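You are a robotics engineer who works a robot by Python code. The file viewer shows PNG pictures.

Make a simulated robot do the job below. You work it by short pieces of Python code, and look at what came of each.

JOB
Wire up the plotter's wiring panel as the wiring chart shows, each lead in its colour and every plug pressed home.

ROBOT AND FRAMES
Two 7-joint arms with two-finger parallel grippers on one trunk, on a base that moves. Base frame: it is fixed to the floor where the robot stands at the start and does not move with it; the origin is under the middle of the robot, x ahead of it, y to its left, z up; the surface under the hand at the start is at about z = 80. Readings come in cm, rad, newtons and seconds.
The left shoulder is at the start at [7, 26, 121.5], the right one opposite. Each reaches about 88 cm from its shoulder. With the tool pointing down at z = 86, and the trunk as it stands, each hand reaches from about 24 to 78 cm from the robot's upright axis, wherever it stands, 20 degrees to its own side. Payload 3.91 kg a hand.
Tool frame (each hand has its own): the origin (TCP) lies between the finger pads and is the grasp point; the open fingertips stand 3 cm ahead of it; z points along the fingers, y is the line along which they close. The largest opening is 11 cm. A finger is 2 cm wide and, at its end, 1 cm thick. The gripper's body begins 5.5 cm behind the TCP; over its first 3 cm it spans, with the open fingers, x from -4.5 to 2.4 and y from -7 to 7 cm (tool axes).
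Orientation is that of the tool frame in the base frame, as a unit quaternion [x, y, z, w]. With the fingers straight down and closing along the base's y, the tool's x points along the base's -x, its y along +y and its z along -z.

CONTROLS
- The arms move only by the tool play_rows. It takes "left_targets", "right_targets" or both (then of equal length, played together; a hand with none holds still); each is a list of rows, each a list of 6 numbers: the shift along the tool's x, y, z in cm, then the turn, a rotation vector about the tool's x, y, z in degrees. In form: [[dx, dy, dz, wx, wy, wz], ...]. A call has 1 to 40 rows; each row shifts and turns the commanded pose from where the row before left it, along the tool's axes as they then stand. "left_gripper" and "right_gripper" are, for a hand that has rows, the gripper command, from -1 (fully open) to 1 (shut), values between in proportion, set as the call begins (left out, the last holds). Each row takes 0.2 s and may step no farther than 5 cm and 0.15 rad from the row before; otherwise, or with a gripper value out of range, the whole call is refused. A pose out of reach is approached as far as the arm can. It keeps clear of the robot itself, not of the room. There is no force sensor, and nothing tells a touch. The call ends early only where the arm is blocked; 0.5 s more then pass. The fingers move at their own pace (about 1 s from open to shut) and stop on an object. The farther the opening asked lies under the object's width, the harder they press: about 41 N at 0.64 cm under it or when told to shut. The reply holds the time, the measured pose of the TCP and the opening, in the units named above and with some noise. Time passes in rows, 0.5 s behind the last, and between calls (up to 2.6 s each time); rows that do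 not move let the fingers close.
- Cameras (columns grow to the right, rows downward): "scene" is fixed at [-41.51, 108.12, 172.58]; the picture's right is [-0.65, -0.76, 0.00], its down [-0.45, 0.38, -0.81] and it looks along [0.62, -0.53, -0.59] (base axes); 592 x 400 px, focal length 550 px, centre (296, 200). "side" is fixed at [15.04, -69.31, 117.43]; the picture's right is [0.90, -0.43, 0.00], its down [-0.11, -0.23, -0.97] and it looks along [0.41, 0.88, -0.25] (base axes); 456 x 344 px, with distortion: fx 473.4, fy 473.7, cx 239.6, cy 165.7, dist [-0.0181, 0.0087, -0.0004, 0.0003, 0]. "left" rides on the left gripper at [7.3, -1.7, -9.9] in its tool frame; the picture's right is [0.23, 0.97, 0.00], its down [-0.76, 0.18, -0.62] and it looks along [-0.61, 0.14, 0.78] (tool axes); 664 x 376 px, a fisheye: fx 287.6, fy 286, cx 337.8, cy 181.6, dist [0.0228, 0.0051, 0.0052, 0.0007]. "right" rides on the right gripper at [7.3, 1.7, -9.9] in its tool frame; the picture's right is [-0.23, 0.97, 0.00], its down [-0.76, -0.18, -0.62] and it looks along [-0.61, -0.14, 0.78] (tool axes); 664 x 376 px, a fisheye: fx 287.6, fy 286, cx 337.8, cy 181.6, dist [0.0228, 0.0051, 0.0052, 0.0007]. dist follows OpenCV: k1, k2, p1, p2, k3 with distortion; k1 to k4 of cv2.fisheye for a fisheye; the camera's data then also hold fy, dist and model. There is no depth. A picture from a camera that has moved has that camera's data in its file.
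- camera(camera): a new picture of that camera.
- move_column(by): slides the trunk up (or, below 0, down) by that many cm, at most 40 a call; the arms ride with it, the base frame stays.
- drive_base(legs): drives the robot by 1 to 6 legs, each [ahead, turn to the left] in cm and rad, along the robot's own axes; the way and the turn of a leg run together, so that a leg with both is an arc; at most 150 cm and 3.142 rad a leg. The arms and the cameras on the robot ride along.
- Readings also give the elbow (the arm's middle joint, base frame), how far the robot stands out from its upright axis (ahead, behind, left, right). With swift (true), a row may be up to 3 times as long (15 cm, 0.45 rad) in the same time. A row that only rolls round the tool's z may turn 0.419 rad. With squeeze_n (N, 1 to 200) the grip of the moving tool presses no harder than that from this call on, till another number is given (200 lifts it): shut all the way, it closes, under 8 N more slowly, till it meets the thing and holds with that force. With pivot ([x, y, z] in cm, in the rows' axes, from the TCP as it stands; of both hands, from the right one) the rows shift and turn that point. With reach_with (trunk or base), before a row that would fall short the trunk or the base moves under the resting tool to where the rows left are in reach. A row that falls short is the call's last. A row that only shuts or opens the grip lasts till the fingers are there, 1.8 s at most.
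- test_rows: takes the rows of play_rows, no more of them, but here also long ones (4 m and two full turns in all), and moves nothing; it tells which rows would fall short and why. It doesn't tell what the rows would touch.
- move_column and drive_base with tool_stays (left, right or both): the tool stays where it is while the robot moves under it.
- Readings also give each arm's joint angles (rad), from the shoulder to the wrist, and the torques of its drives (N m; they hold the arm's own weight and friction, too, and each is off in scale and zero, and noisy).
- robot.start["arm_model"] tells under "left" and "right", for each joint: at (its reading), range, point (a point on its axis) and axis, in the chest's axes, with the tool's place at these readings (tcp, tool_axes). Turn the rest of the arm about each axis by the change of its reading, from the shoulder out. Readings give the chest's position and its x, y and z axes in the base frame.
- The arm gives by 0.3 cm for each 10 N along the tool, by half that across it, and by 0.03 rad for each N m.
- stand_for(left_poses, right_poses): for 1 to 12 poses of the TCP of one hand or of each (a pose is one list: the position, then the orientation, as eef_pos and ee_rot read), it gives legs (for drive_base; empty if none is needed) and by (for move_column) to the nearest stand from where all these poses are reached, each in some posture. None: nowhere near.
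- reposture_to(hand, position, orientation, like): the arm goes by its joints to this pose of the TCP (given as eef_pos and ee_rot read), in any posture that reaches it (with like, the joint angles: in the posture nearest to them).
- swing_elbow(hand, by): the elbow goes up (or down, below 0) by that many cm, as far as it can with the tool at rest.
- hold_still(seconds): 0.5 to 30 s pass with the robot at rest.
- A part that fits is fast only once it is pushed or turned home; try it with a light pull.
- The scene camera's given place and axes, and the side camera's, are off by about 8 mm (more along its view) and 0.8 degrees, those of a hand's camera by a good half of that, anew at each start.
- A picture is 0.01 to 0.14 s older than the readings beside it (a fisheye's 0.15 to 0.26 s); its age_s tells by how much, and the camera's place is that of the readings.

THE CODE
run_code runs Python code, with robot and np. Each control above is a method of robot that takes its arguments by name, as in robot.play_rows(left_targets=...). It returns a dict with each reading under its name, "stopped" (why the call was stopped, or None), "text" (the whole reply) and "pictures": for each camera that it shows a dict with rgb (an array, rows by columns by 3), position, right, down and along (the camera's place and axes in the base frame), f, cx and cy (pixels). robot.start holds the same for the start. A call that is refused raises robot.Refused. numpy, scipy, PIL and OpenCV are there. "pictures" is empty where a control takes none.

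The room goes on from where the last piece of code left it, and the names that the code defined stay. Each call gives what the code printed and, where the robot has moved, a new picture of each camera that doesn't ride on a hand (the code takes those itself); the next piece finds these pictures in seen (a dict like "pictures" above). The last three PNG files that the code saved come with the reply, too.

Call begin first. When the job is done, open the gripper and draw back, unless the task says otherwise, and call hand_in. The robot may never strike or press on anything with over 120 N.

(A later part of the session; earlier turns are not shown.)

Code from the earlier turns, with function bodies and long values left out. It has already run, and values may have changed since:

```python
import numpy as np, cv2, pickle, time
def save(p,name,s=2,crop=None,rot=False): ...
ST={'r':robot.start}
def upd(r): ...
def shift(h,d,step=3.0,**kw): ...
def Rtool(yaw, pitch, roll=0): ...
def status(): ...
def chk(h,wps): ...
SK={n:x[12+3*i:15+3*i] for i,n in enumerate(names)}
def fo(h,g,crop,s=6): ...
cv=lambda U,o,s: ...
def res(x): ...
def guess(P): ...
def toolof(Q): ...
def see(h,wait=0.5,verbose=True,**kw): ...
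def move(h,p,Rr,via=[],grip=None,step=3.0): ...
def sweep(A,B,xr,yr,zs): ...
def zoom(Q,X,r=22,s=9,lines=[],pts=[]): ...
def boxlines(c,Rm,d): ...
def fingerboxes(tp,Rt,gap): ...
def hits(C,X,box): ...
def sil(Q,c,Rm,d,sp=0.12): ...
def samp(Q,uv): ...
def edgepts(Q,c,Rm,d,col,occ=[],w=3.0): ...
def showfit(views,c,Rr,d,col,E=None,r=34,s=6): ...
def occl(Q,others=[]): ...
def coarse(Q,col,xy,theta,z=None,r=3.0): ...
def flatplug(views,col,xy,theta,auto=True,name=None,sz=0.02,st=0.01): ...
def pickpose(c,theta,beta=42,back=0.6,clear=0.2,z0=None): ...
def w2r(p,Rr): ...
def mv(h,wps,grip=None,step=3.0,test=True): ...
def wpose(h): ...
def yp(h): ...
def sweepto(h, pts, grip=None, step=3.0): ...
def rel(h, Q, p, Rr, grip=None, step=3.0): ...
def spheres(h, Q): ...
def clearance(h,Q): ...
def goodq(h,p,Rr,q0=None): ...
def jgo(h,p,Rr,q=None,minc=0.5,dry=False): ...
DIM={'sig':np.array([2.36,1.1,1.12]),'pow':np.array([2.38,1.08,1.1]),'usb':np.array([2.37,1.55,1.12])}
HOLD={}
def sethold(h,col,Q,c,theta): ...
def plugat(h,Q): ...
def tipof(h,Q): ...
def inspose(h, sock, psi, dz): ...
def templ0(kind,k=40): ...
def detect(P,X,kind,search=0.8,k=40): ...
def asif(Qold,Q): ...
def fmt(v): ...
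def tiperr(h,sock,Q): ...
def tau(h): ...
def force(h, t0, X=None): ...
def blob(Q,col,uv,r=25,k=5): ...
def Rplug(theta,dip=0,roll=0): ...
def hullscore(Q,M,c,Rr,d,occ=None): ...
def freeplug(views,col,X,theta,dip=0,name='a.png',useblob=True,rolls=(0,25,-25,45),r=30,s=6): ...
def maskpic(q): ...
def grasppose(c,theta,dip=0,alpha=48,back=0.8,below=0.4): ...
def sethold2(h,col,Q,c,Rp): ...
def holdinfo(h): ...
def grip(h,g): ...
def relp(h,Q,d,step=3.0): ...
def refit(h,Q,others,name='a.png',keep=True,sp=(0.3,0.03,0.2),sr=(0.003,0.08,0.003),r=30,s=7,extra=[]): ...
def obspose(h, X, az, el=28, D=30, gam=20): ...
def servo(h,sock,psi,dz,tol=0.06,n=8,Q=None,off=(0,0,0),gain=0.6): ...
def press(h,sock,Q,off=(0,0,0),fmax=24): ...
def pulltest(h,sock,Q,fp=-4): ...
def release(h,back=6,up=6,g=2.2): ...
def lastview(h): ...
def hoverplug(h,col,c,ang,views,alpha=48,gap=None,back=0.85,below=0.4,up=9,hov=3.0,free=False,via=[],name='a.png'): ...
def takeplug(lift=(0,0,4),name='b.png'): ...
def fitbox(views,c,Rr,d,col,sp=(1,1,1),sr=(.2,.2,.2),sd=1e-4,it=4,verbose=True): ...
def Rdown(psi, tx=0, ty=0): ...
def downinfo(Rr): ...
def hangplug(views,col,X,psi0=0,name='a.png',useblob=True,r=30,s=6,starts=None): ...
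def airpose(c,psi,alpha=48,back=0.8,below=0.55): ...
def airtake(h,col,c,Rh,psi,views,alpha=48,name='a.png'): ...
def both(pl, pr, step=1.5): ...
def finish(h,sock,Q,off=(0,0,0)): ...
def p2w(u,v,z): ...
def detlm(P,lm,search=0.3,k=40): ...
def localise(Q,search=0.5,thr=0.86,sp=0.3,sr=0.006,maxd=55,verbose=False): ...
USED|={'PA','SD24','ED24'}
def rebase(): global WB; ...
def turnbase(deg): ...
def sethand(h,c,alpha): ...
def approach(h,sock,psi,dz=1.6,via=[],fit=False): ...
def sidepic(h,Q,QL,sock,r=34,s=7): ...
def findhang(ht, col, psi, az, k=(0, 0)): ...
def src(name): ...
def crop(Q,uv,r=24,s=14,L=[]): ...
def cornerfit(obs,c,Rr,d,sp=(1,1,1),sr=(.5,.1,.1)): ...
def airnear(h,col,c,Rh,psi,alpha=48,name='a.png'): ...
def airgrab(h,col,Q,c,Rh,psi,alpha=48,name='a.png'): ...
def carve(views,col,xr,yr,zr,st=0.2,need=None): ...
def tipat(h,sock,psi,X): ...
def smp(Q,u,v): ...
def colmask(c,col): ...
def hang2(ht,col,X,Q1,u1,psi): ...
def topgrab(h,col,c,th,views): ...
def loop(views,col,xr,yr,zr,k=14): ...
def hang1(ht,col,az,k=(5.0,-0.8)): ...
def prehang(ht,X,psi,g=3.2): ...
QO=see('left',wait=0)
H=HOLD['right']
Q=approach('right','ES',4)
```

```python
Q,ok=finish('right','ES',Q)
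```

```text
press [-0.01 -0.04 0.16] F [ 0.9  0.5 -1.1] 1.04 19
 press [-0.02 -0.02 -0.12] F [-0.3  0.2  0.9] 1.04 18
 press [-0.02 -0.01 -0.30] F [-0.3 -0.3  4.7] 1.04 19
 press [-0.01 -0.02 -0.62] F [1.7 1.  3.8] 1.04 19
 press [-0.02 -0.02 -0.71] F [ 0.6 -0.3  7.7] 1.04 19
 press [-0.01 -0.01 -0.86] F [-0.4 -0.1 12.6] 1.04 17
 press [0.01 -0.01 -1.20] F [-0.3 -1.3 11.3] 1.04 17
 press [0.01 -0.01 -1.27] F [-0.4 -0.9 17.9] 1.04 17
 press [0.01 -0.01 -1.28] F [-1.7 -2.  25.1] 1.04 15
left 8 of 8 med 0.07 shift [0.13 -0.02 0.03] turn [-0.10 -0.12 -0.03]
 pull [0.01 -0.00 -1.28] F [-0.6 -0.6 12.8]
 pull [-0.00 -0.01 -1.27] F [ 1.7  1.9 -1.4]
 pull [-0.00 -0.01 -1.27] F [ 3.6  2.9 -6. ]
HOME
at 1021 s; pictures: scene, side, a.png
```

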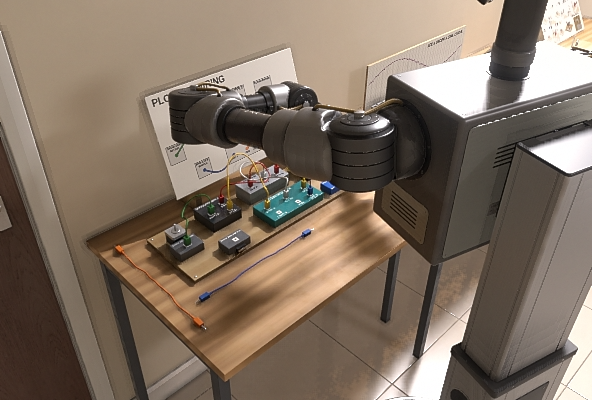

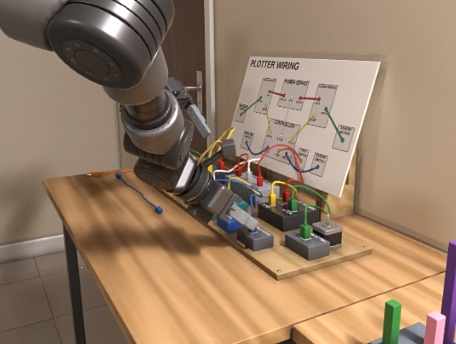

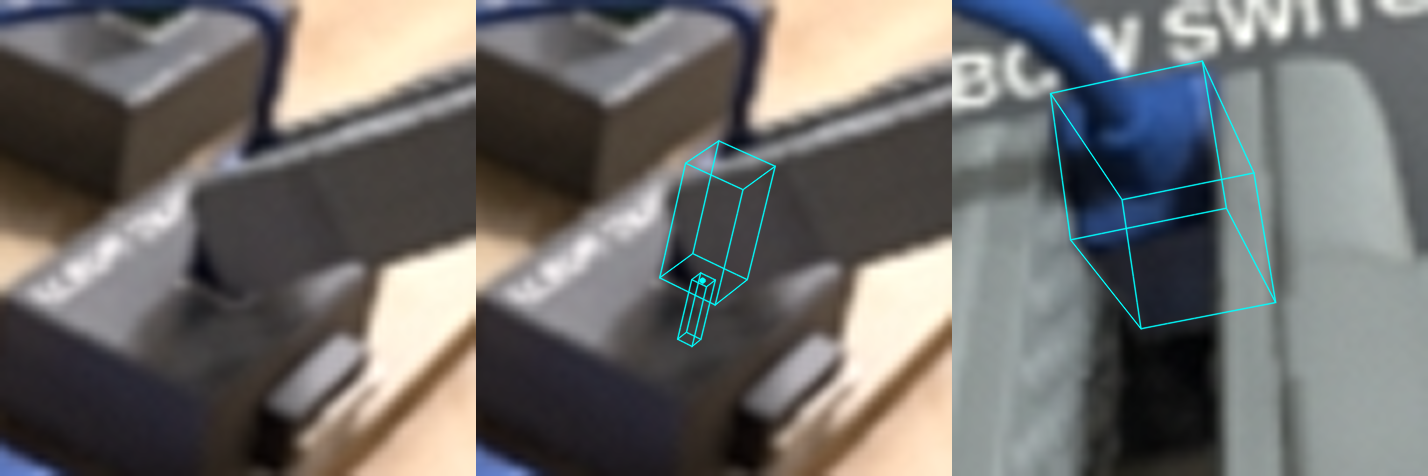

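```python
USED.add('ES');release('right',back=7,up=7)
QO=see('left');save(QO,'c.png',rot=True)
grip('right',11);jgo('right',[44,-3,106],Rtool(160,-15))
jgo('left',[46,27,108],Rtool(195,-15))
turnbase(9)
jgo('left',[41,35,95],Rtool(215,0))
Qt=see('left');save(Qt,'a.png')
c,th=flatplug([Qt],'blue',(42.5,31.8),274,name='b.png')
pp,Rp=grasppose(c,th);jgo('left',pp+[0,0,9],Rp,dry=True);jgo('left',pp,Rp,dry=True)
```

```text
left 8 of 8 med 0.08 shift [0.10 -0.02 -0.08] turn [-0.21 -0.08 0.02]
jgo right [ 1.96   0.442 -2.153  1.896 -1.07  -0.055 -0.031] m 0.40 {'table': np.float64(15.7), 'panel': np.float64(9.4), 'chart': np.float64(25.4), 'pegs': np.float64(26.9), 'other': np.float64(9.3)}
jgo left [ 2.05   0.03  -2.153  1.877 -1.071  0.098  0.676] m 0.40 {'table': np.float64(17.9), 'panel': np.float64(11.4), 'chart': np.float64(24.8), 'pegs': np.float64(47.2), 'other': np.float64(12.9)}
[-5.46, 29.54, 0.156]
left 13 of 13 med 0.07 shift [0.17 -0.09 0.01] turn [-0.07 0.07 0.00]
right 23 of 23 med 0.07 shift [-0.13 -0.21 0.06] turn [0.10 -0.09 0.01]
left 14 of 14 med 0.07 shift [0.14 0.12 0.01] turn [-0.07 0.05 0.00]
right 23 of 23 med 0.07 shift [-0.16 -0.00 0.08] turn [0.07 -0.14 0.01]
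WB [0.    0.    0.017] [-0.038  0.003  0.   ]
jgo left [ 1.664 -0.124 -2.055  1.549 -1.077  0.103  0.555] m 0.28 {'table': np.float64(11.3), 'panel': np.float64(7.4), 'chart': np.float64(25.2), 'pegs': np.float64(57.2), 'other': np.float64(7.6)}
left 13 of 13 med 0.16 shift [0.14 0.02 0.05] turn [-0.01 0.16 -0.12]
fit n [56] med 0.27 dpos [0.16 -0.03 0.00] drot [ 0.4 -0.   3.2] sig [0.02 0.01 0.02] [0.5 0.6 0.9]
plug [42.464 31.794 80.724] theta 273.5 rise 0.0
jgo left [ 1.251  0.334 -1.719  1.621 -0.665  0.018  1.069] m 0.74 {'table': np.float64(9.0), 'panel': np.float64(5.0), 'chart': np.float64(21.4), 'pegs': np.float64(57.0), 'other': np.float64(7.6)}
jgo left [ 1.059  0.28  -1.682  1.387 -0.638  0.037  0.836] m 0.68 {'table': np.float64(-0.0), 'panel': np.float64(-1.2), 'chart': np.float64(18.6), 'pegs': np.float64(56.4), 'other': np.float64(7.6)}
at 1034 s; pictures: scene, side, c.png, a.png, b.png
```

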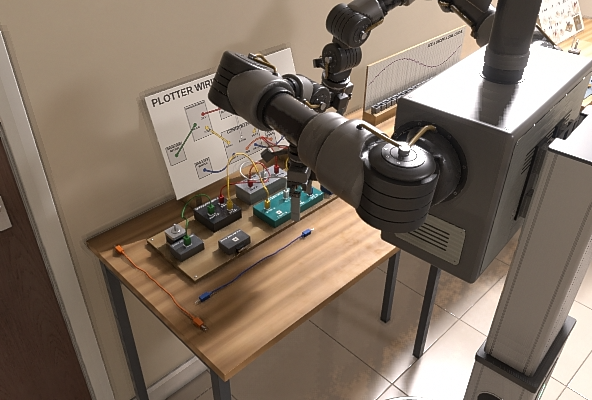

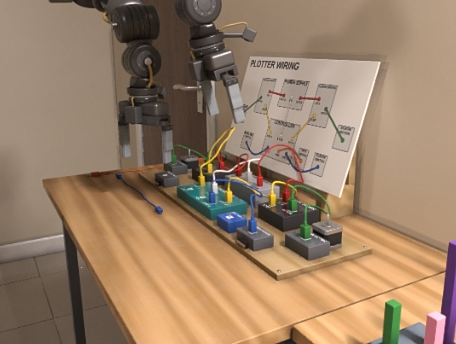

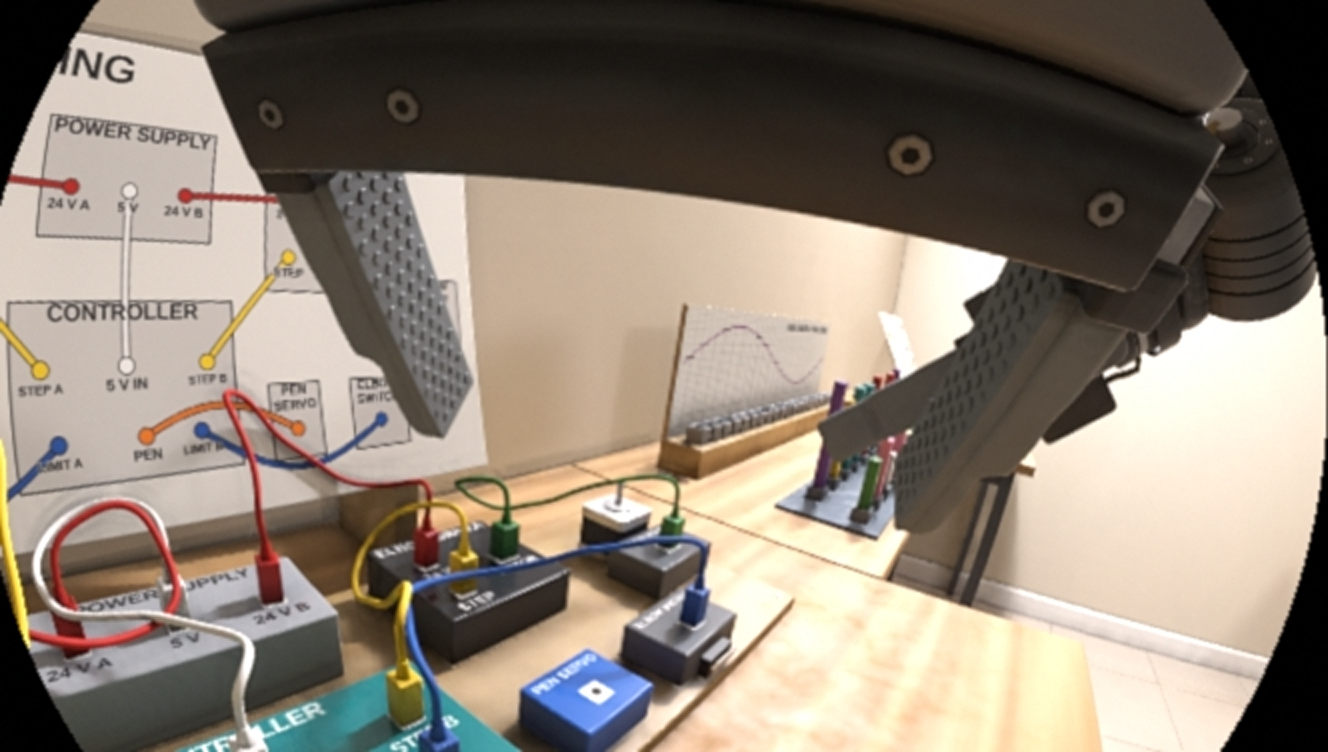

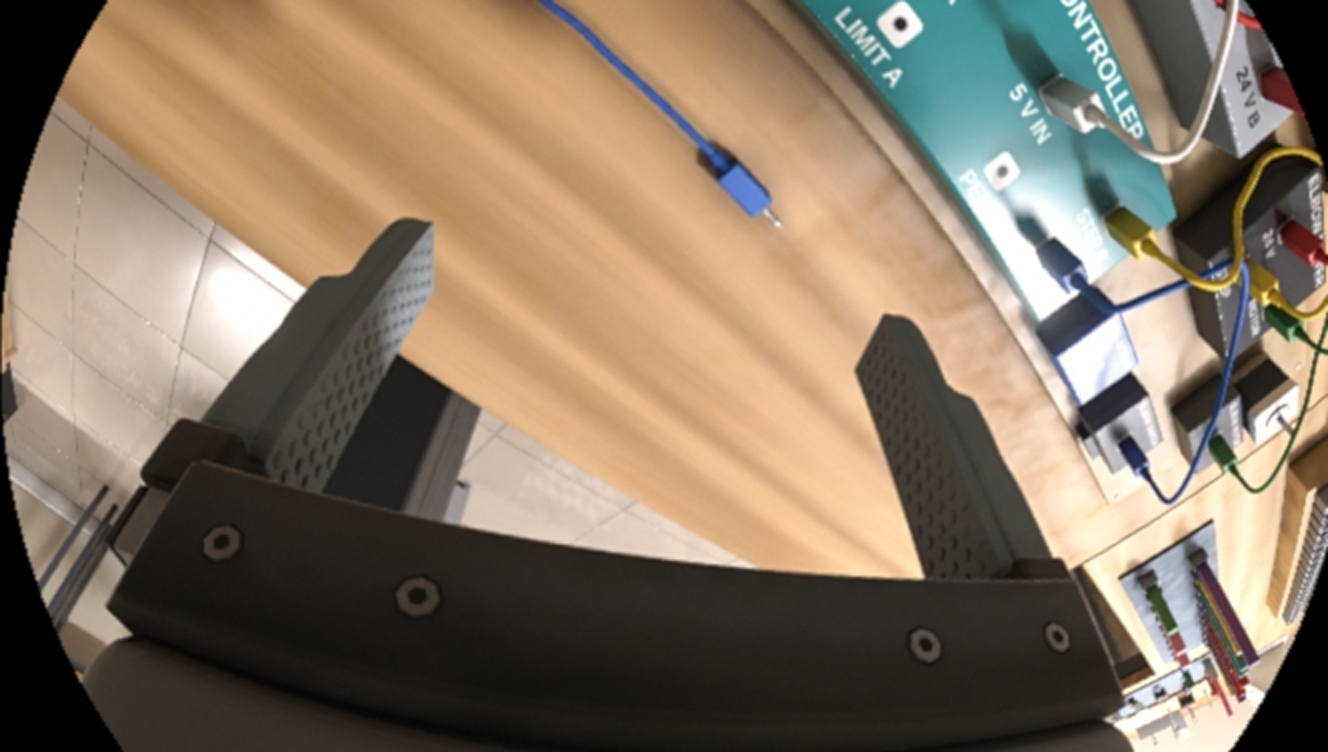

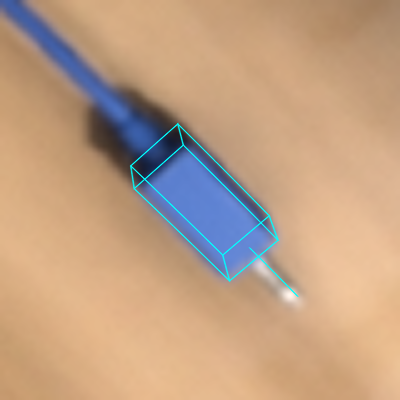

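```python
jgo('right',[42,6,106],Rtool(160,-10))
Q=hoverplug('left','blue',c,(th,0,0),[Qt])
assert np.linalg.norm(ST['G']['c']-c)<0.35
ST['G']['c']=ST['G']['c']+[0,0.1,0]
Qu=takeplug()
sweepto('left',[([41,40,95],272,36),([39.5,48,104],260,25),([38,54,114],235,5),([40,52,122],205,-12),([45,39,124],186,-25)],step=1.7)
QH=see('left',wait=3);save(QH,'c.png')
```

```text
jgo right [ 2.068  0.708 -2.237  2.316 -1.159 -0.095  0.439] m 0.20 {'table': np.float64(22.3), 'panel': np.float64(15.5), 'chart': np.float64(20.3), 'pegs': np.float64(35.5), 'other': np.float64(7.6)}
jgo left [ 1.251  0.335 -1.719  1.622 -0.665  0.018  1.069] m 0.74 {'table': np.float64(9.0), 'panel': np.float64(5.0), 'chart': np.float64(21.4), 'pegs': np.float64(57.0), 'other': np.float64(15.5)}
left 1 of 1 med 0.00 shift [0.12 0.12 0.01] turn [0.01 -0.01 0.06]
fit n [31, 56] med 0.36 dpos [0.01 -0.03 -0.01] drot [-0.   0.  -3.2] sig [0.02 0.01 0.02] [0.5 0.5 0.5]
plug [42.44 31.78 80.72] [270.3   0.   -0. ]
at grasp [0.02 0.07 0.04]
gap 1.08
hold [0.06 0.00 3.26] alpha 48.0 back 0.92 below 0.38, finger to face 0.64
gap 1.08
left 15 of 15 med 0.10 shift [0.06 0.16 0.03] turn [-0.10 0.00 -0.13]
at 1056 s; pictures: scene, side, a.png, b.png, c.png
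```

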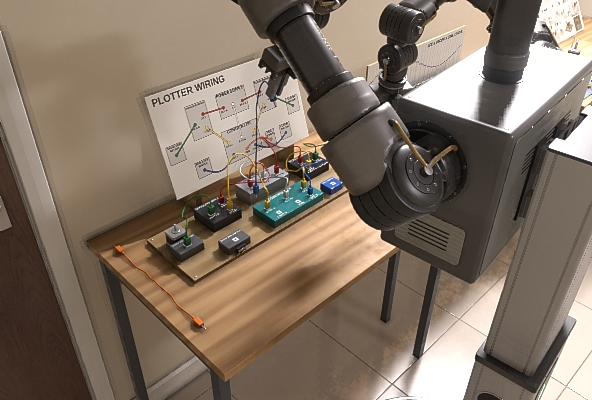

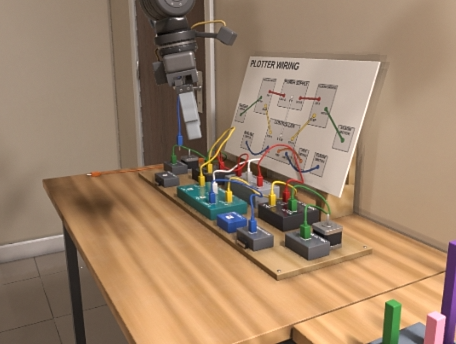

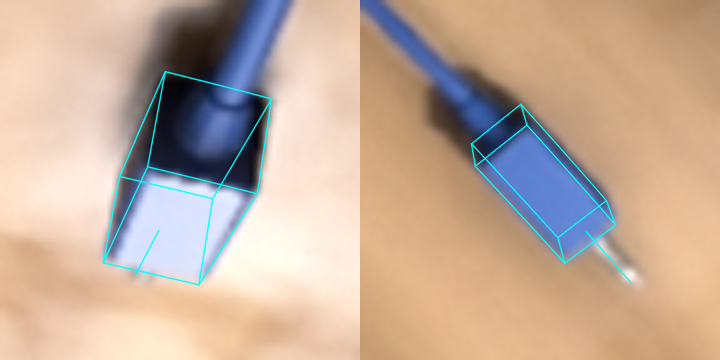

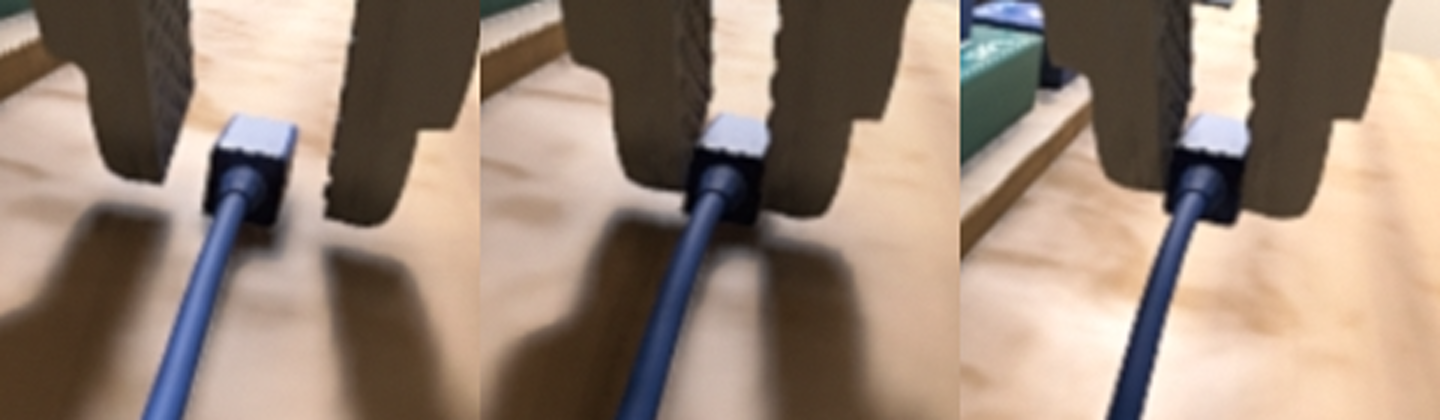

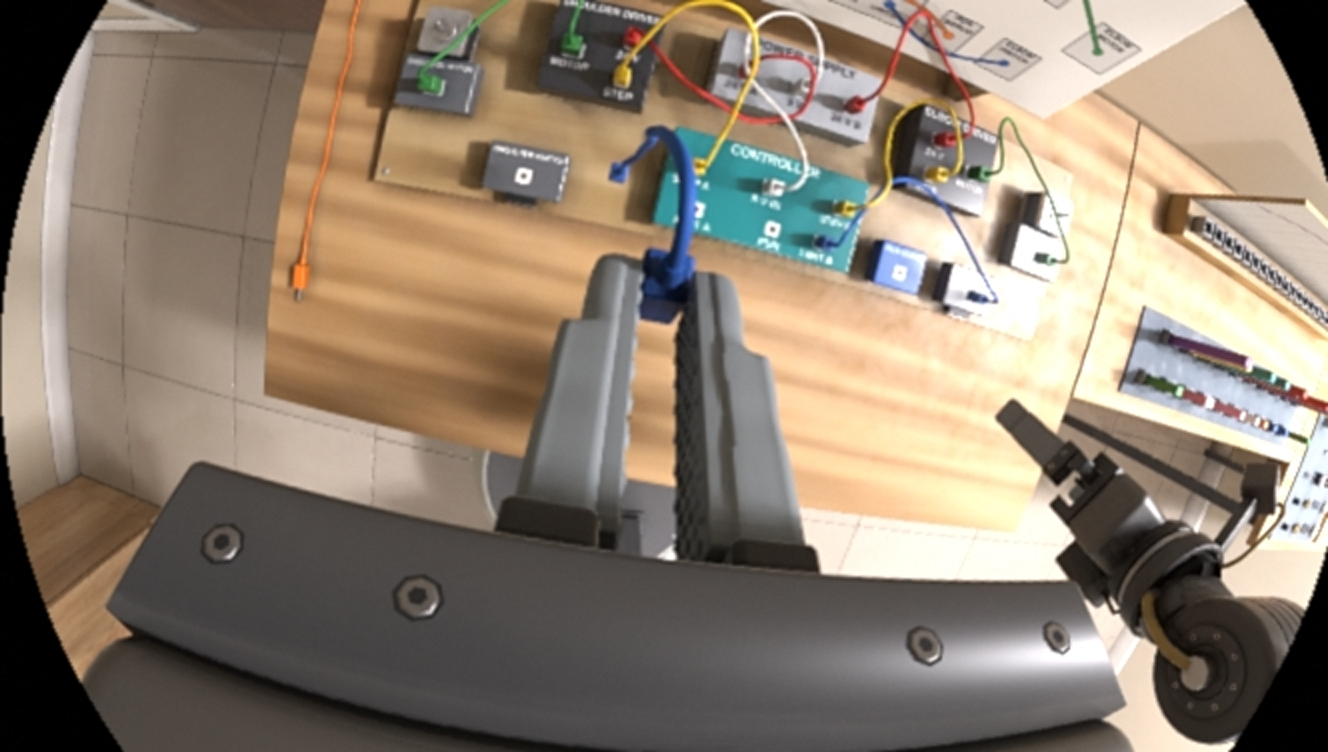

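```python
sweepto('left',[([45.5,36,124],186,-25)],step=0.8);upd(robot.hold_still(seconds=2))
X,Q1,u1=hang1('right','blue',75,k=(5.0,0.5))
c,Rh=hang2('right','blue',X,Q1,u1,16)
```

```text
left 18 of 18 med 0.12 shift [-0.04 -0.06 0.01] turn [0.02 -0.05 -0.08]
jgo right [ 1.217  0.907 -1.518  1.939 -0.519 -0.061  1.261] m 0.57 {'table': np.float64(18.4), 'panel': np.float64(11.7), 'chart': np.float64(19.6), 'pegs': np.float64(27.7), 'other': np.float64(14.9)}
right 8 of 8 med 0.11 shift [0.09 0.10 0.04] turn [0.10 0.16 -0.05]
left 18 of 18 med 0.11 shift [-0.07 -0.02 -0.01] turn [-0.05 -0.13 -0.15]
guess [51.86 37.19 94.50] seen [51.59 37.27 94.55]
jgo right [ 1.71  -0.249 -2.322  2.001 -1.314 -0.89   0.724] m 0.15 {'table': np.float64(8.7), 'panel': np.float64(5.4), 'chart': np.float64(19.6), 'pegs': np.float64(26.9), 'other': np.float64(-1.2)}
too close
jgo right [ 1.663 -0.237 -2.328  1.948 -1.322 -0.944  0.69 ] m 0.14 {'table': np.float64(7.6), 'panel': np.float64(3.9), 'chart': np.float64(19.6), 'pegs': np.float64(26.8), 'other': np.float64(-1.3)}
too close
jgo right [ 0.874  0.305 -1.429  1.99  -0.568 -1.587 -1.209] m 0.42 {'table': np.float64(11.8), 'panel': np.float64(4.9), 'chart': np.float64(18.6), 'pegs': np.float64(24.6), 'other': np.float64(11.8)}
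right 23 of 23 med 0.09 shift [-0.01 0.04 0.10] turn [0.03 -0.04 0.02]
[51.66  37.47  94.504] [array([-0.1,  0.1]), array([-0. ,  0.3])]
fit n [50, 49] med 0.25 dpos [0.11 -0.10 -0.09] drot [ 9.9 -0.1  0.8] sig [0.03 0.02 0.03] [2.7 1.  1. ]
plug [51.71 37.53 94.38] psi,lean [-10.2  -1.3   1.8] coarse [-0. -1.  1.]
at 1070 s; pictures: scene, side, c.png, b.png, a.png
```

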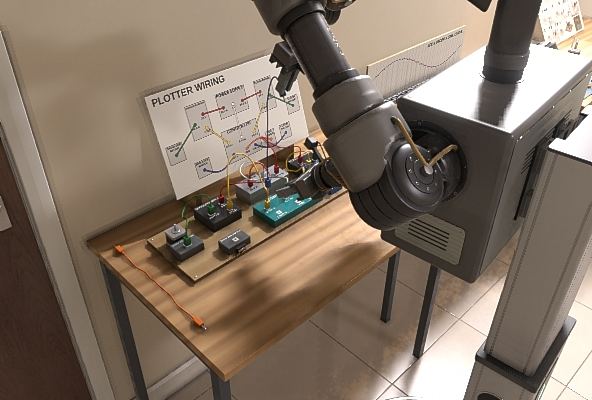

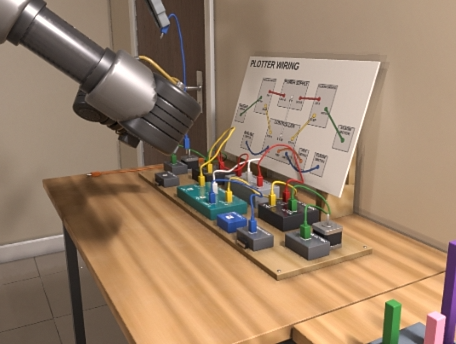

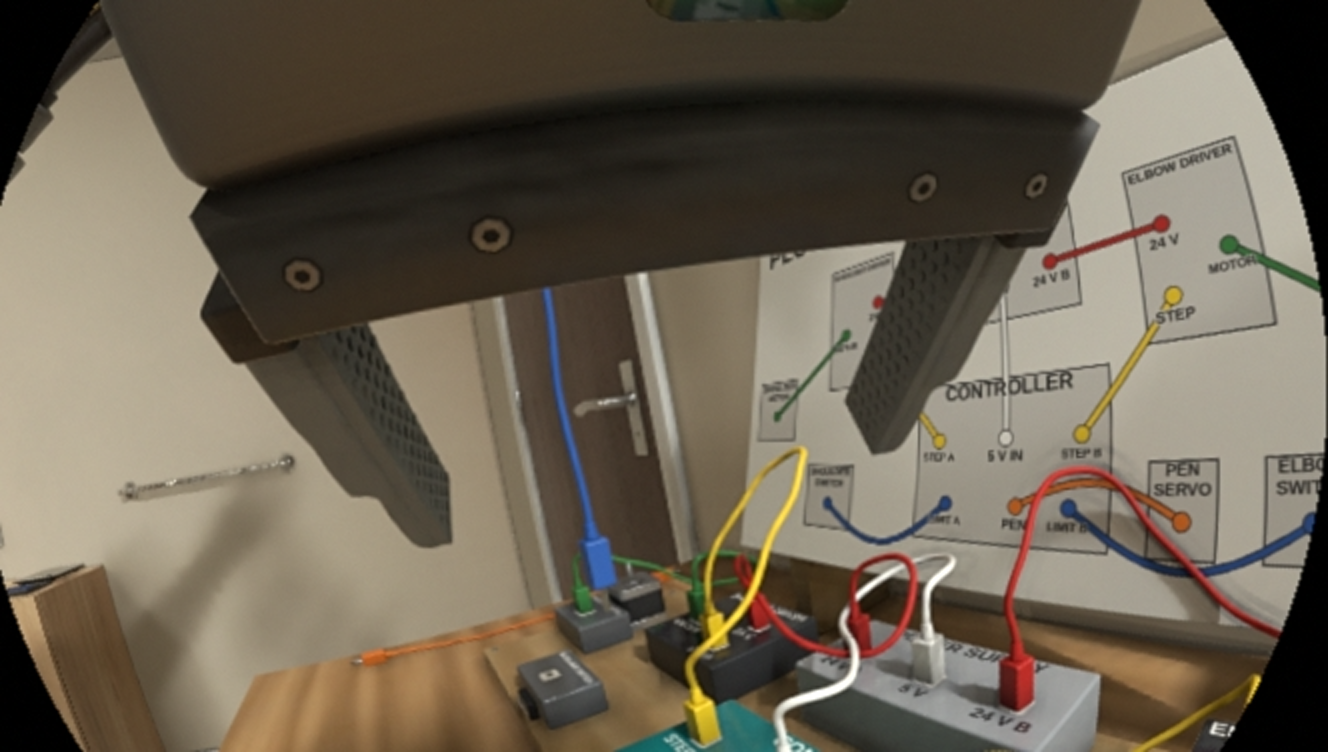

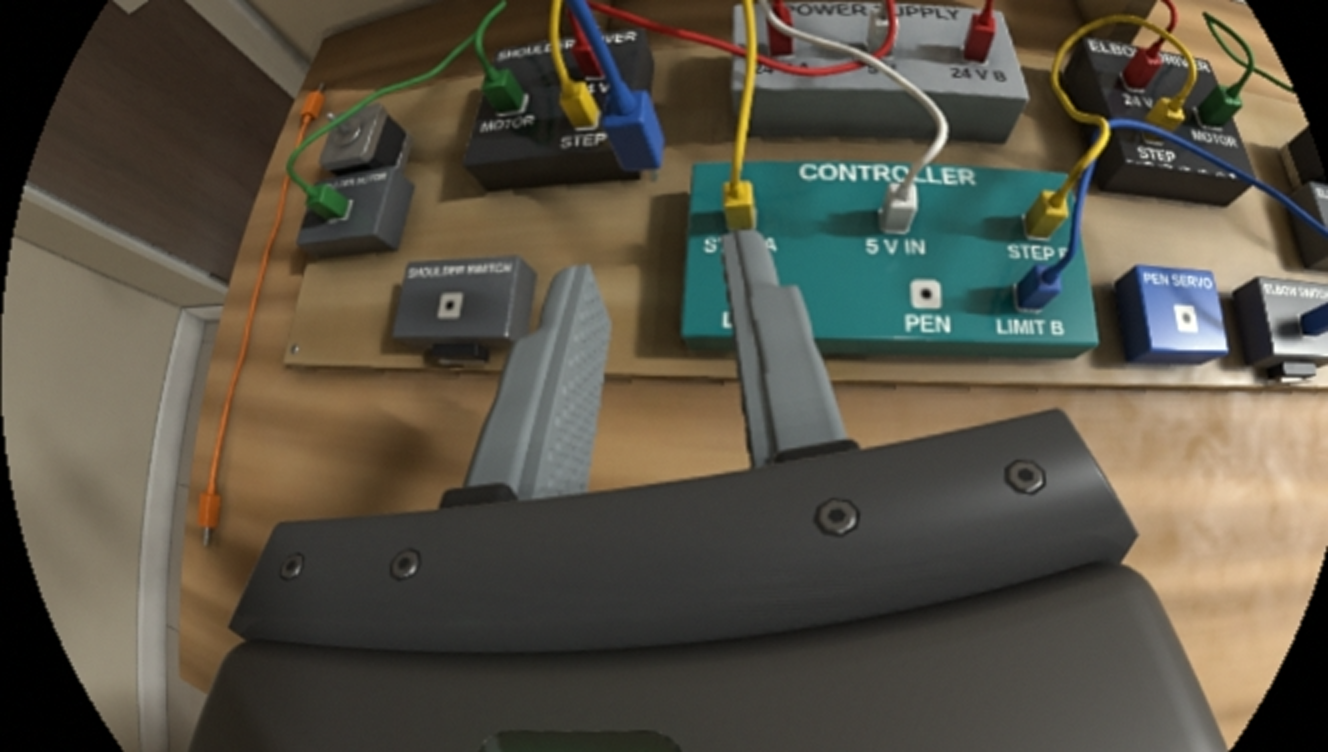

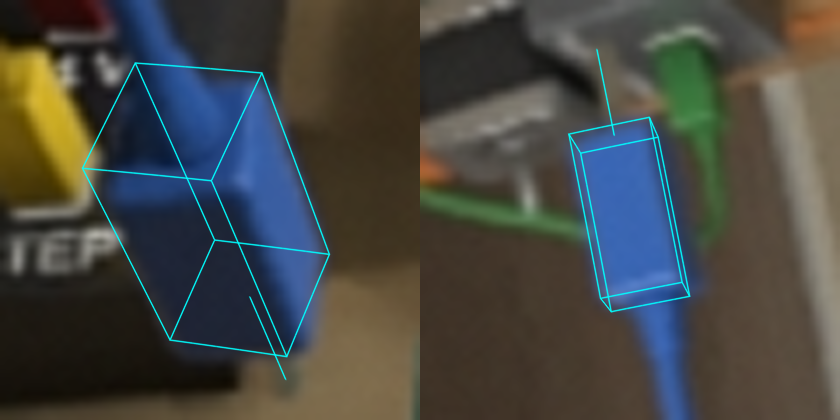

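```python
Q2=see('right');V=[(Q2,occl(Q2)),(Q1,occl(Q1))]
c,Rh,d,E=fitbox(V,c+[-0.05,-0.15,0],Rdown(2,-3,0),DIM['sig'],'blue',sp=(.15,.15,.15),sr=(.1,.03,.03),it=4);print(c,downinfo(Rh))
save(showfit(V,c,Rh,d,'blue',r=30,s=7),'a.png',1);status()
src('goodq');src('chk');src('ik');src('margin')
for psi in(4,10,16):
    p,Rr=w2r(*airpose(SK['LA']+[0,0,1.2],psi))
    print(psi,chk('right',[w2r(*airpose(c,psi)),(p,Rr)]))
```

```text
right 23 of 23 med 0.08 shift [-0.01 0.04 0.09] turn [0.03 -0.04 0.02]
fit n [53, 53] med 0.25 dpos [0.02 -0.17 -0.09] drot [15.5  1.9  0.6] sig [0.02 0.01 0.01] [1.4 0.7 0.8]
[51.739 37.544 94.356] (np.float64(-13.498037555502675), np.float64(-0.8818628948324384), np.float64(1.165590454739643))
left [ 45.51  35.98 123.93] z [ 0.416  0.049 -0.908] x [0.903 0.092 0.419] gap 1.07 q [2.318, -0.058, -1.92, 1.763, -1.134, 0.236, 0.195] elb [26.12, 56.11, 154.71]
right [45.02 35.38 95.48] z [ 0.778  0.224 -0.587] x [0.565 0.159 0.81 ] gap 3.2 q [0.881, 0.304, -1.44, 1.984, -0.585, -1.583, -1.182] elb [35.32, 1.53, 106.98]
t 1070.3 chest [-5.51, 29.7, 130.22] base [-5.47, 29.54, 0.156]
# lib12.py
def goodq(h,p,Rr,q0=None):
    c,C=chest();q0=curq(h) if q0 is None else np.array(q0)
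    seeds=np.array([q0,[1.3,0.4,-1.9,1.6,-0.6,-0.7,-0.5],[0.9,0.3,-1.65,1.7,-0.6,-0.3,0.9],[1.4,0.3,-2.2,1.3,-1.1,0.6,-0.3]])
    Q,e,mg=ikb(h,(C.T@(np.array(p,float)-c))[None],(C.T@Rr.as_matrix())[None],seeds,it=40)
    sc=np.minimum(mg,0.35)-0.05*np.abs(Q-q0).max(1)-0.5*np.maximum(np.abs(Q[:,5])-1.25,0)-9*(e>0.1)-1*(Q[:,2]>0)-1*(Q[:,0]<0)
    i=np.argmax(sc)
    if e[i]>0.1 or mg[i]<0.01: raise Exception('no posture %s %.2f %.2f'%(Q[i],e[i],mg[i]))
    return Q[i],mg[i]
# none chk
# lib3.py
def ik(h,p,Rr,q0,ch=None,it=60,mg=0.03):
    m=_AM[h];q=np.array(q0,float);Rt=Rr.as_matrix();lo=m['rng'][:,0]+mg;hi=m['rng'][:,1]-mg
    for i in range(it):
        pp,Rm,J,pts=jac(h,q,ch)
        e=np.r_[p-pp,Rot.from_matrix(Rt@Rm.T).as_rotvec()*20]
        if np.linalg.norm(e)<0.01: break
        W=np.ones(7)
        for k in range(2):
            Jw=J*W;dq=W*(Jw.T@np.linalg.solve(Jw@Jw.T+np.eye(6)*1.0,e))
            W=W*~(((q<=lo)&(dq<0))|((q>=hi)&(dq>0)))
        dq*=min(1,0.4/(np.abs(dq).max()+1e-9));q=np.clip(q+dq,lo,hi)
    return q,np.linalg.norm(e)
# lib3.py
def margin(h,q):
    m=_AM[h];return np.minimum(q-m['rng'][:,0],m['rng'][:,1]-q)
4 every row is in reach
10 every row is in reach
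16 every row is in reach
at 1070 s; pictures: scene, side, a.png
```

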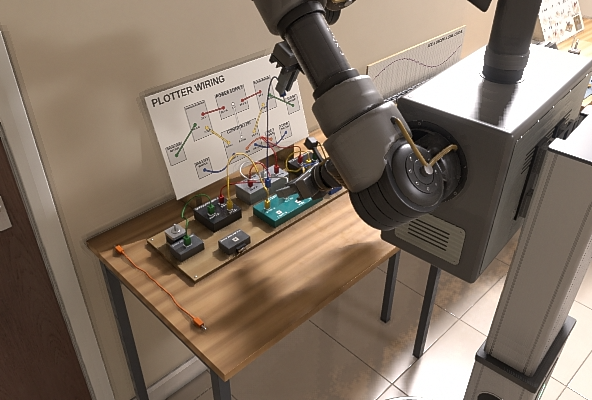

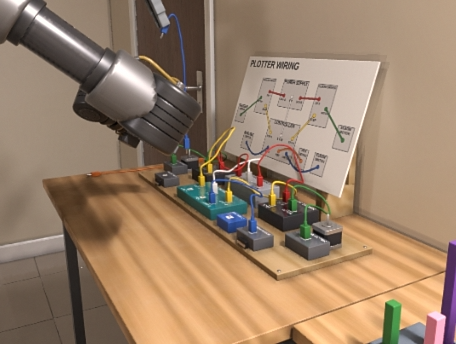

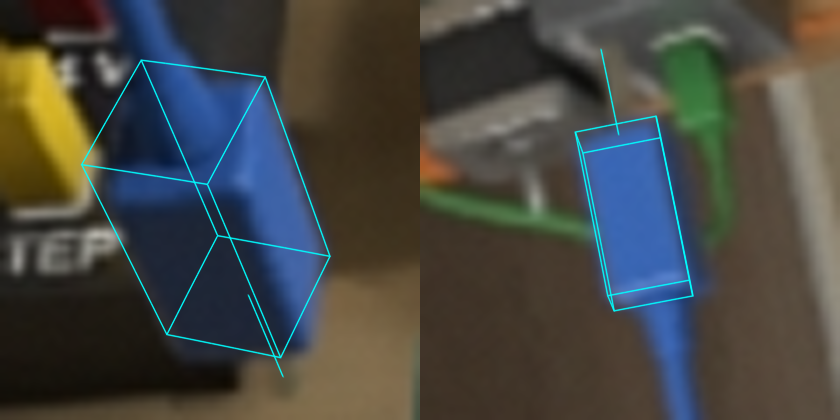

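```python
Q,c,Rh=airnear('right','blue',c+[-0.05,-0.1,0],Rdown(2,-3,0),8,name='b.png');status()
```

```text
right 20 of 20 med 0.09 shift [0.05 0.07 -0.03] turn [-0.01 -0.08 -0.08]
fit n [57] med 0.17 dpos [-0.03 -0.01 0.14] drot [ 6.7 -0.6  1. ] sig [0.06 0.01 0.04] [1.6 0.9 0.6]
plug [51.55 37.44 94.39] [-4.7 -3.5  1.4]
left [ 45.51  35.99 123.93] z [ 0.416  0.049 -0.908] x [0.903 0.092 0.419] gap 1.07 q [2.318, -0.058, -1.92, 1.763, -1.134, 0.236, 0.195] elb [26.12, 56.11, 154.71]
right [46.8  36.74 96.41] z [ 0.735  0.103 -0.67 ] x [0.663 0.094 0.742] gap 3.2 q [0.689, 0.169, -1.105, 1.878, -0.543, -1.696, -1.477] elb [30.79, 5.29, 101.92]
t 1072.9 chest [-5.4, 29.53, 130.25] base [-5.47, 29.54, 0.156]
at 1073 s; pictures: scene, side, b.png
```

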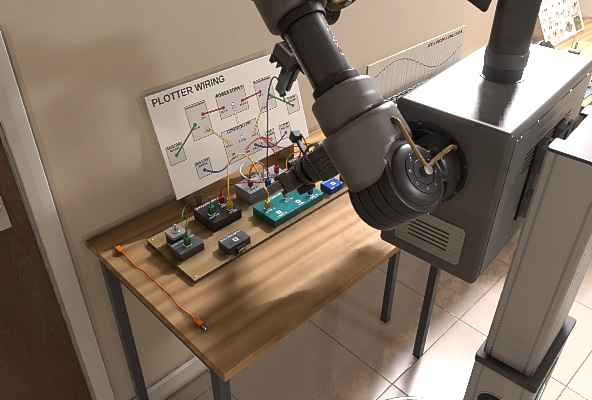

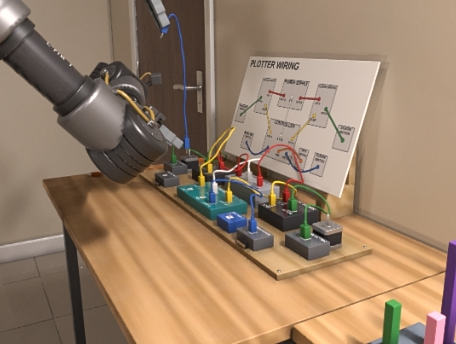

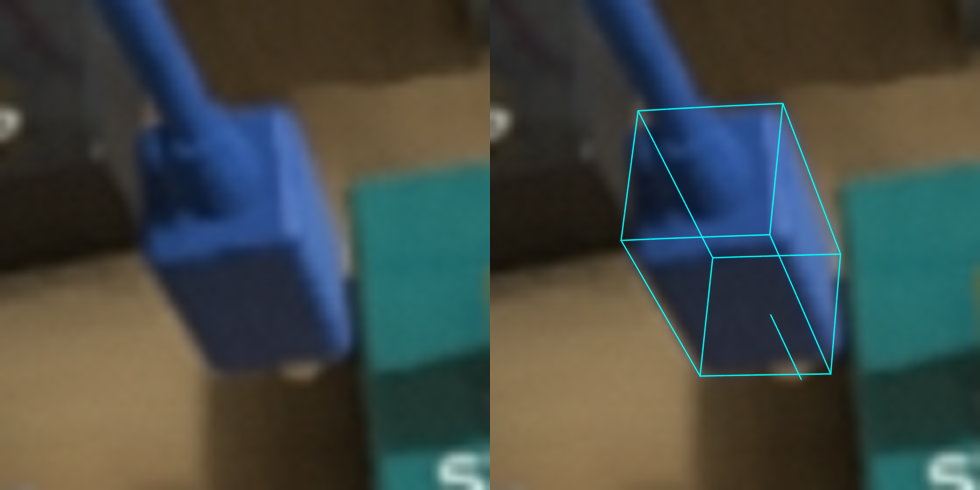

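```python
Qg=airgrab('right','blue',Q,c,Rh,8,name='c.png')
assert 0.9<ST['r']['right_finger_gap']<1.25
both([([46,44,117],184,-35),([46,50,106],184,-45),([46,50.5,95],184,-48)],[([49,33,98],192,-48),([48.5,30.5,98],196,-48),([48.5,30.5,96.5],198,-48)])
status()
r=upd(robot.swing_elbow(hand='right',by=12));print(r['text'][:300]);status()
Q=see('left',wait=1);QO=see('right',wait=0)
H0={h:dict(HOLD[h]) for h in HOLD}
refit('left',Q,[QO],keep=False,extra=[HOLD['left']['Qu']])
```

```text
at grasp [0.09 -0.02 0.06]
gap 1.08
hold [-0.08 -0.01 3.00] alpha 51.8 back 0.89 below 0.61, finger to face 0.52
left [46.31 50.56 95.11] z [ 0.745  0.054 -0.665] x [0.663 0.046 0.747] gap 1.07 q [1.581, 0.223, -2.215, 1.991, -1.012, -1.08, 0.058] elb [33.2, 68.18, 128.91]
right [48.45 30.47 96.42] z [ 0.708  0.238 -0.665] x [0.632 0.207 0.747] gap 1.08 q [0.55, 0.333, -0.867, 2.021, -0.634, -1.468, -1.698] elb [27.75, -1.73, 100.34]
t 1082.1 chest [-5.41, 29.53, 130.29] base [-5.46, 29.54, 0.156]
time: 1084.4
left_eef_pos: [46.32, 50.56, 95.11]
left_ee_rot: [0.912, 0.031, 0.409, -0.014]
left_finger_gap: 1.07
left_joint angles: [1.574, 0.223, -2.222, 1.984, -0.993, -1.086, 0.042]
left_joint torques: [26.01, -0.59, 6.85, 0.28, 0.04, -0.69, 0.02]
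left_elbow: [33.12, 68.29, 129.18]
right_eef_pos
left [46.32 50.56 95.11] z [ 0.745  0.051 -0.665] x [0.664 0.045 0.747] gap 1.07 q [1.574, 0.223, -2.222, 1.984, -0.993, -1.086, 0.042] elb [33.12, 68.29, 129.18]
right [48.42 30.6  96.42] z [ 0.708  0.234 -0.666] x [0.634 0.205 0.746] gap 1.05 q [0.574, 0.344, -0.895, 2.009, -0.682, -1.457, -1.62] elb [28.34, -1.84, 101.05]
t 1084.4 chest [-5.56, 29.75, 130.72] base [-5.47, 29.54, 0.156]
left 11 of 11 med 0.12 shift [0.10 -0.01 0.03] turn [-0.05 -0.05 -0.09]
right 27 of 27 med 0.10 shift [0.08 0.03 0.02] turn [0.04 -0.03 -0.04]
fit n [8, 20, 6] med 0.06 dpos [0.02 -0.02 -0.04] drot [-0.   0.3  0. ] sig [0.03 0.01 0.02] [0.2 1.  0.2]
at 1085 s; pictures: scene, side, c.png, a.png
```

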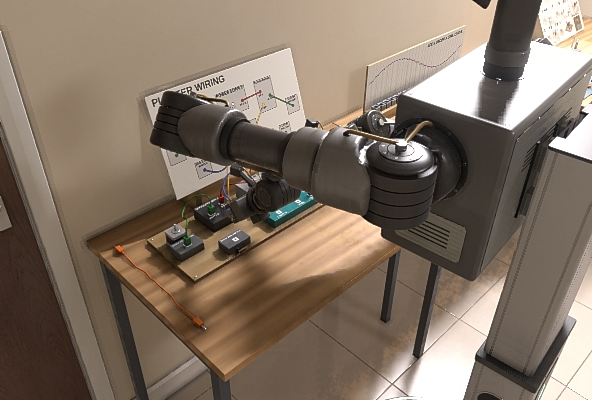

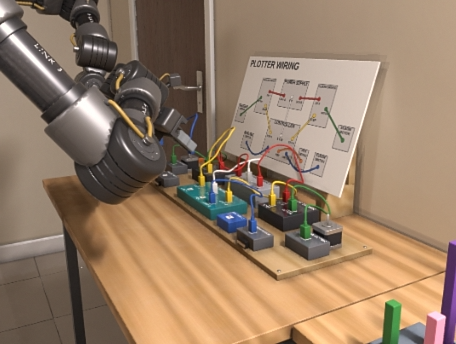

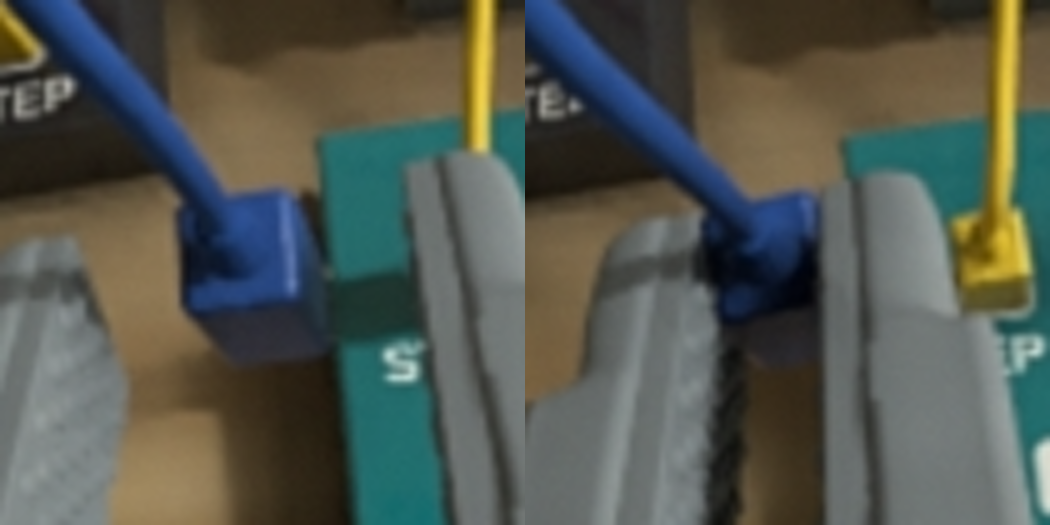

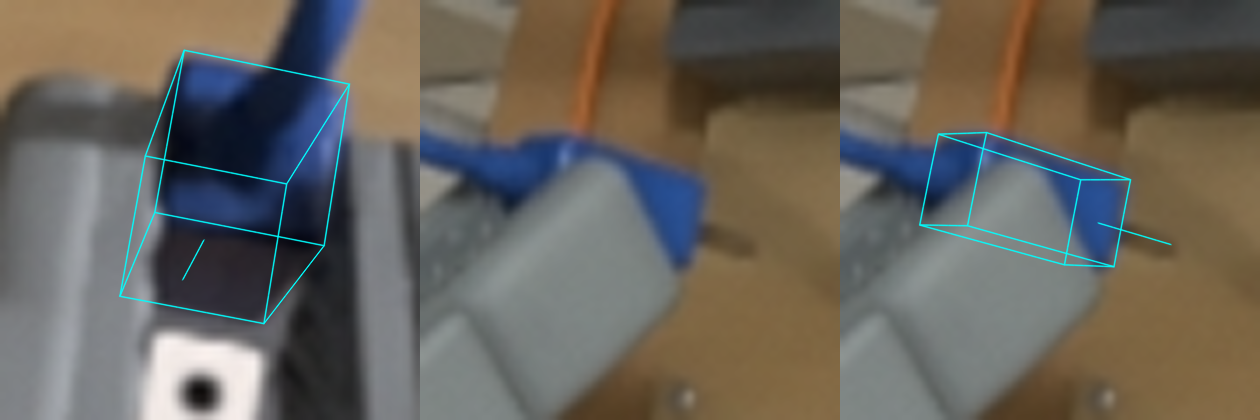

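```python
refit('left',Q,[QO],keep=True,name=None,extra=[HOLD['left']['Qu']])
H=HOLD['left'];sethand('left',H['c'],48.8)
Q=approach('left','SS',4);save(Q,'b.png')
```

```text
fit n [8, 20, 6] med 0.06 dpos [0.02 -0.02 -0.04] drot [-0.   0.3  0. ] sig [0.03 0.01 0.02] [0.2 1.  0.2]
hold [0.07 -0.02 3.31] alpha 47.7 back 0.94 below 0.35, finger to face 0.66
hold [0.07 -0.02 3.31] alpha 48.8 back 0.95 below 0.33, finger to face 0.65
left 12 of 13 med 0.19 shift [0.15 -0.03 0.02] turn [-0.12 -0.07 -0.09]
 servo [-0.03 -0.10 -1.42] 0.2 deg 12
 servo [0.05 0.05 -0.01] 0.2 deg 12
 servo [0.02 0.03 0.02] 0.2 deg 12
right 25 of 25 med 0.10 shift [0.11 -0.03 0.09] turn [0.07 0.00 -0.02]
at 1089 s; pictures: scene, side, a.png, b.png
```

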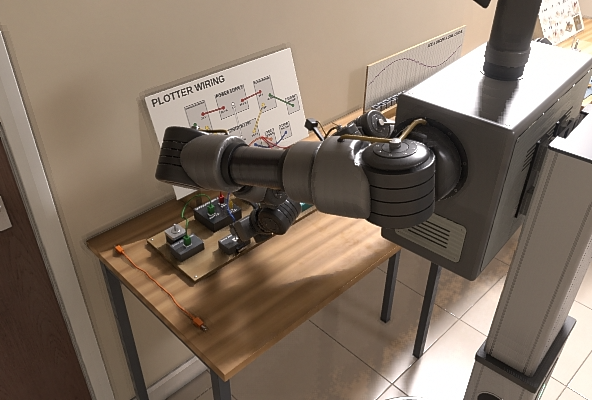

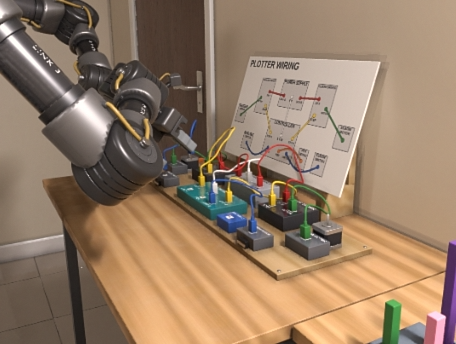

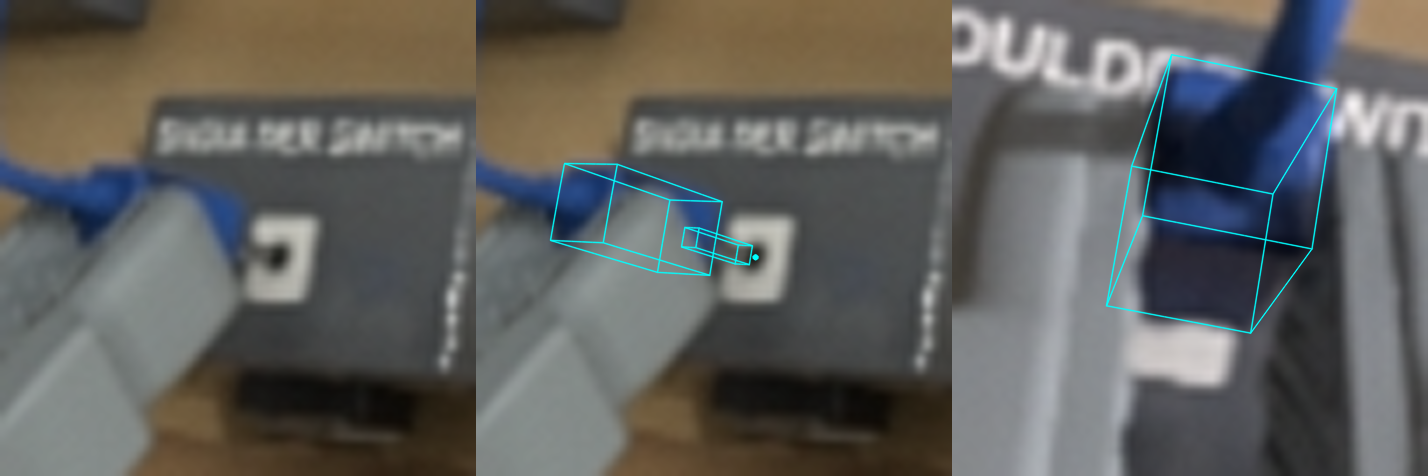

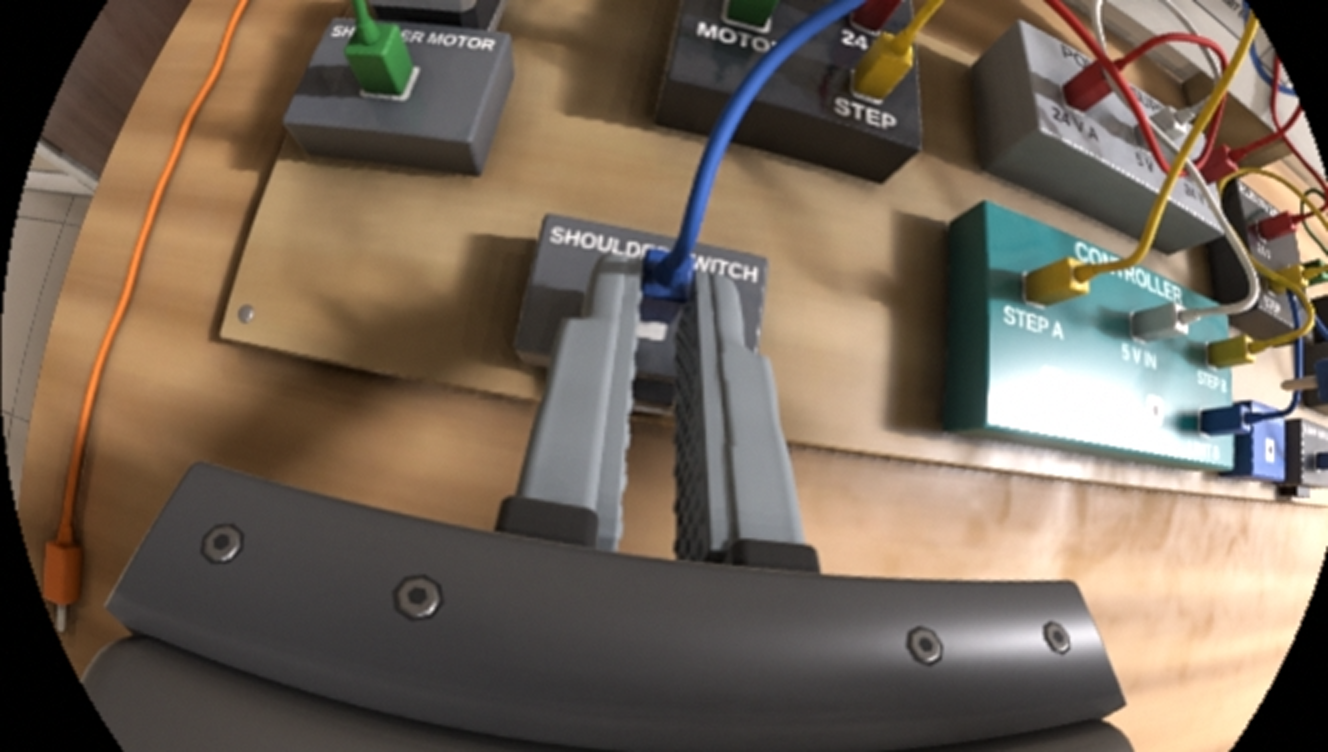

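```python
Q,ok=finish('left','SS',Q)
```

```text
press [0.02 -0.03 0.05] F [-0.7 -0.6  0.7] 1.07 11
 press [-0.00 -0.02 -0.14] F [-1.2 -0.1  1.1] 1.07 11
 press [0.00 -0.03 -0.31] F [-1.8  0.3  5. ] 1.07 10
 press [0.00 -0.02 -0.60] F [-1.6 -0.   4.2] 1.07 13
 press [0.01 -0.02 -0.77] F [-2.3  0.9  9. ] 1.07 13
 press [0.01 -0.02 -0.88] F [-1.7  0.9 13.1] 1.07 12
 press [0.01 -0.01 -1.27] F [ 0.3 -0.6 10.9] 1.07 8
 press [0.01 -0.01 -1.27] F [-0.8  0.4 18.4] 1.07 9
 press [0.02 -0.01 -1.29] F [ 1.   1.7 21.8] 1.07 10
right 26 of 26 med 0.10 shift [0.06 0.02 -0.00] turn [0.08 0.01 0.01]
 pull [0.01 -0.02 -1.28] F [-0.6  0.5 10.6]
 pull [0.02 -0.02 -1.31] F [ 1.  -0.9  1.7]
 pull [0.01 -0.02 -1.29] F [ 1.2 -2.1 -4.8]
HOME
at 1102 s; pictures: scene, side, a.png
```

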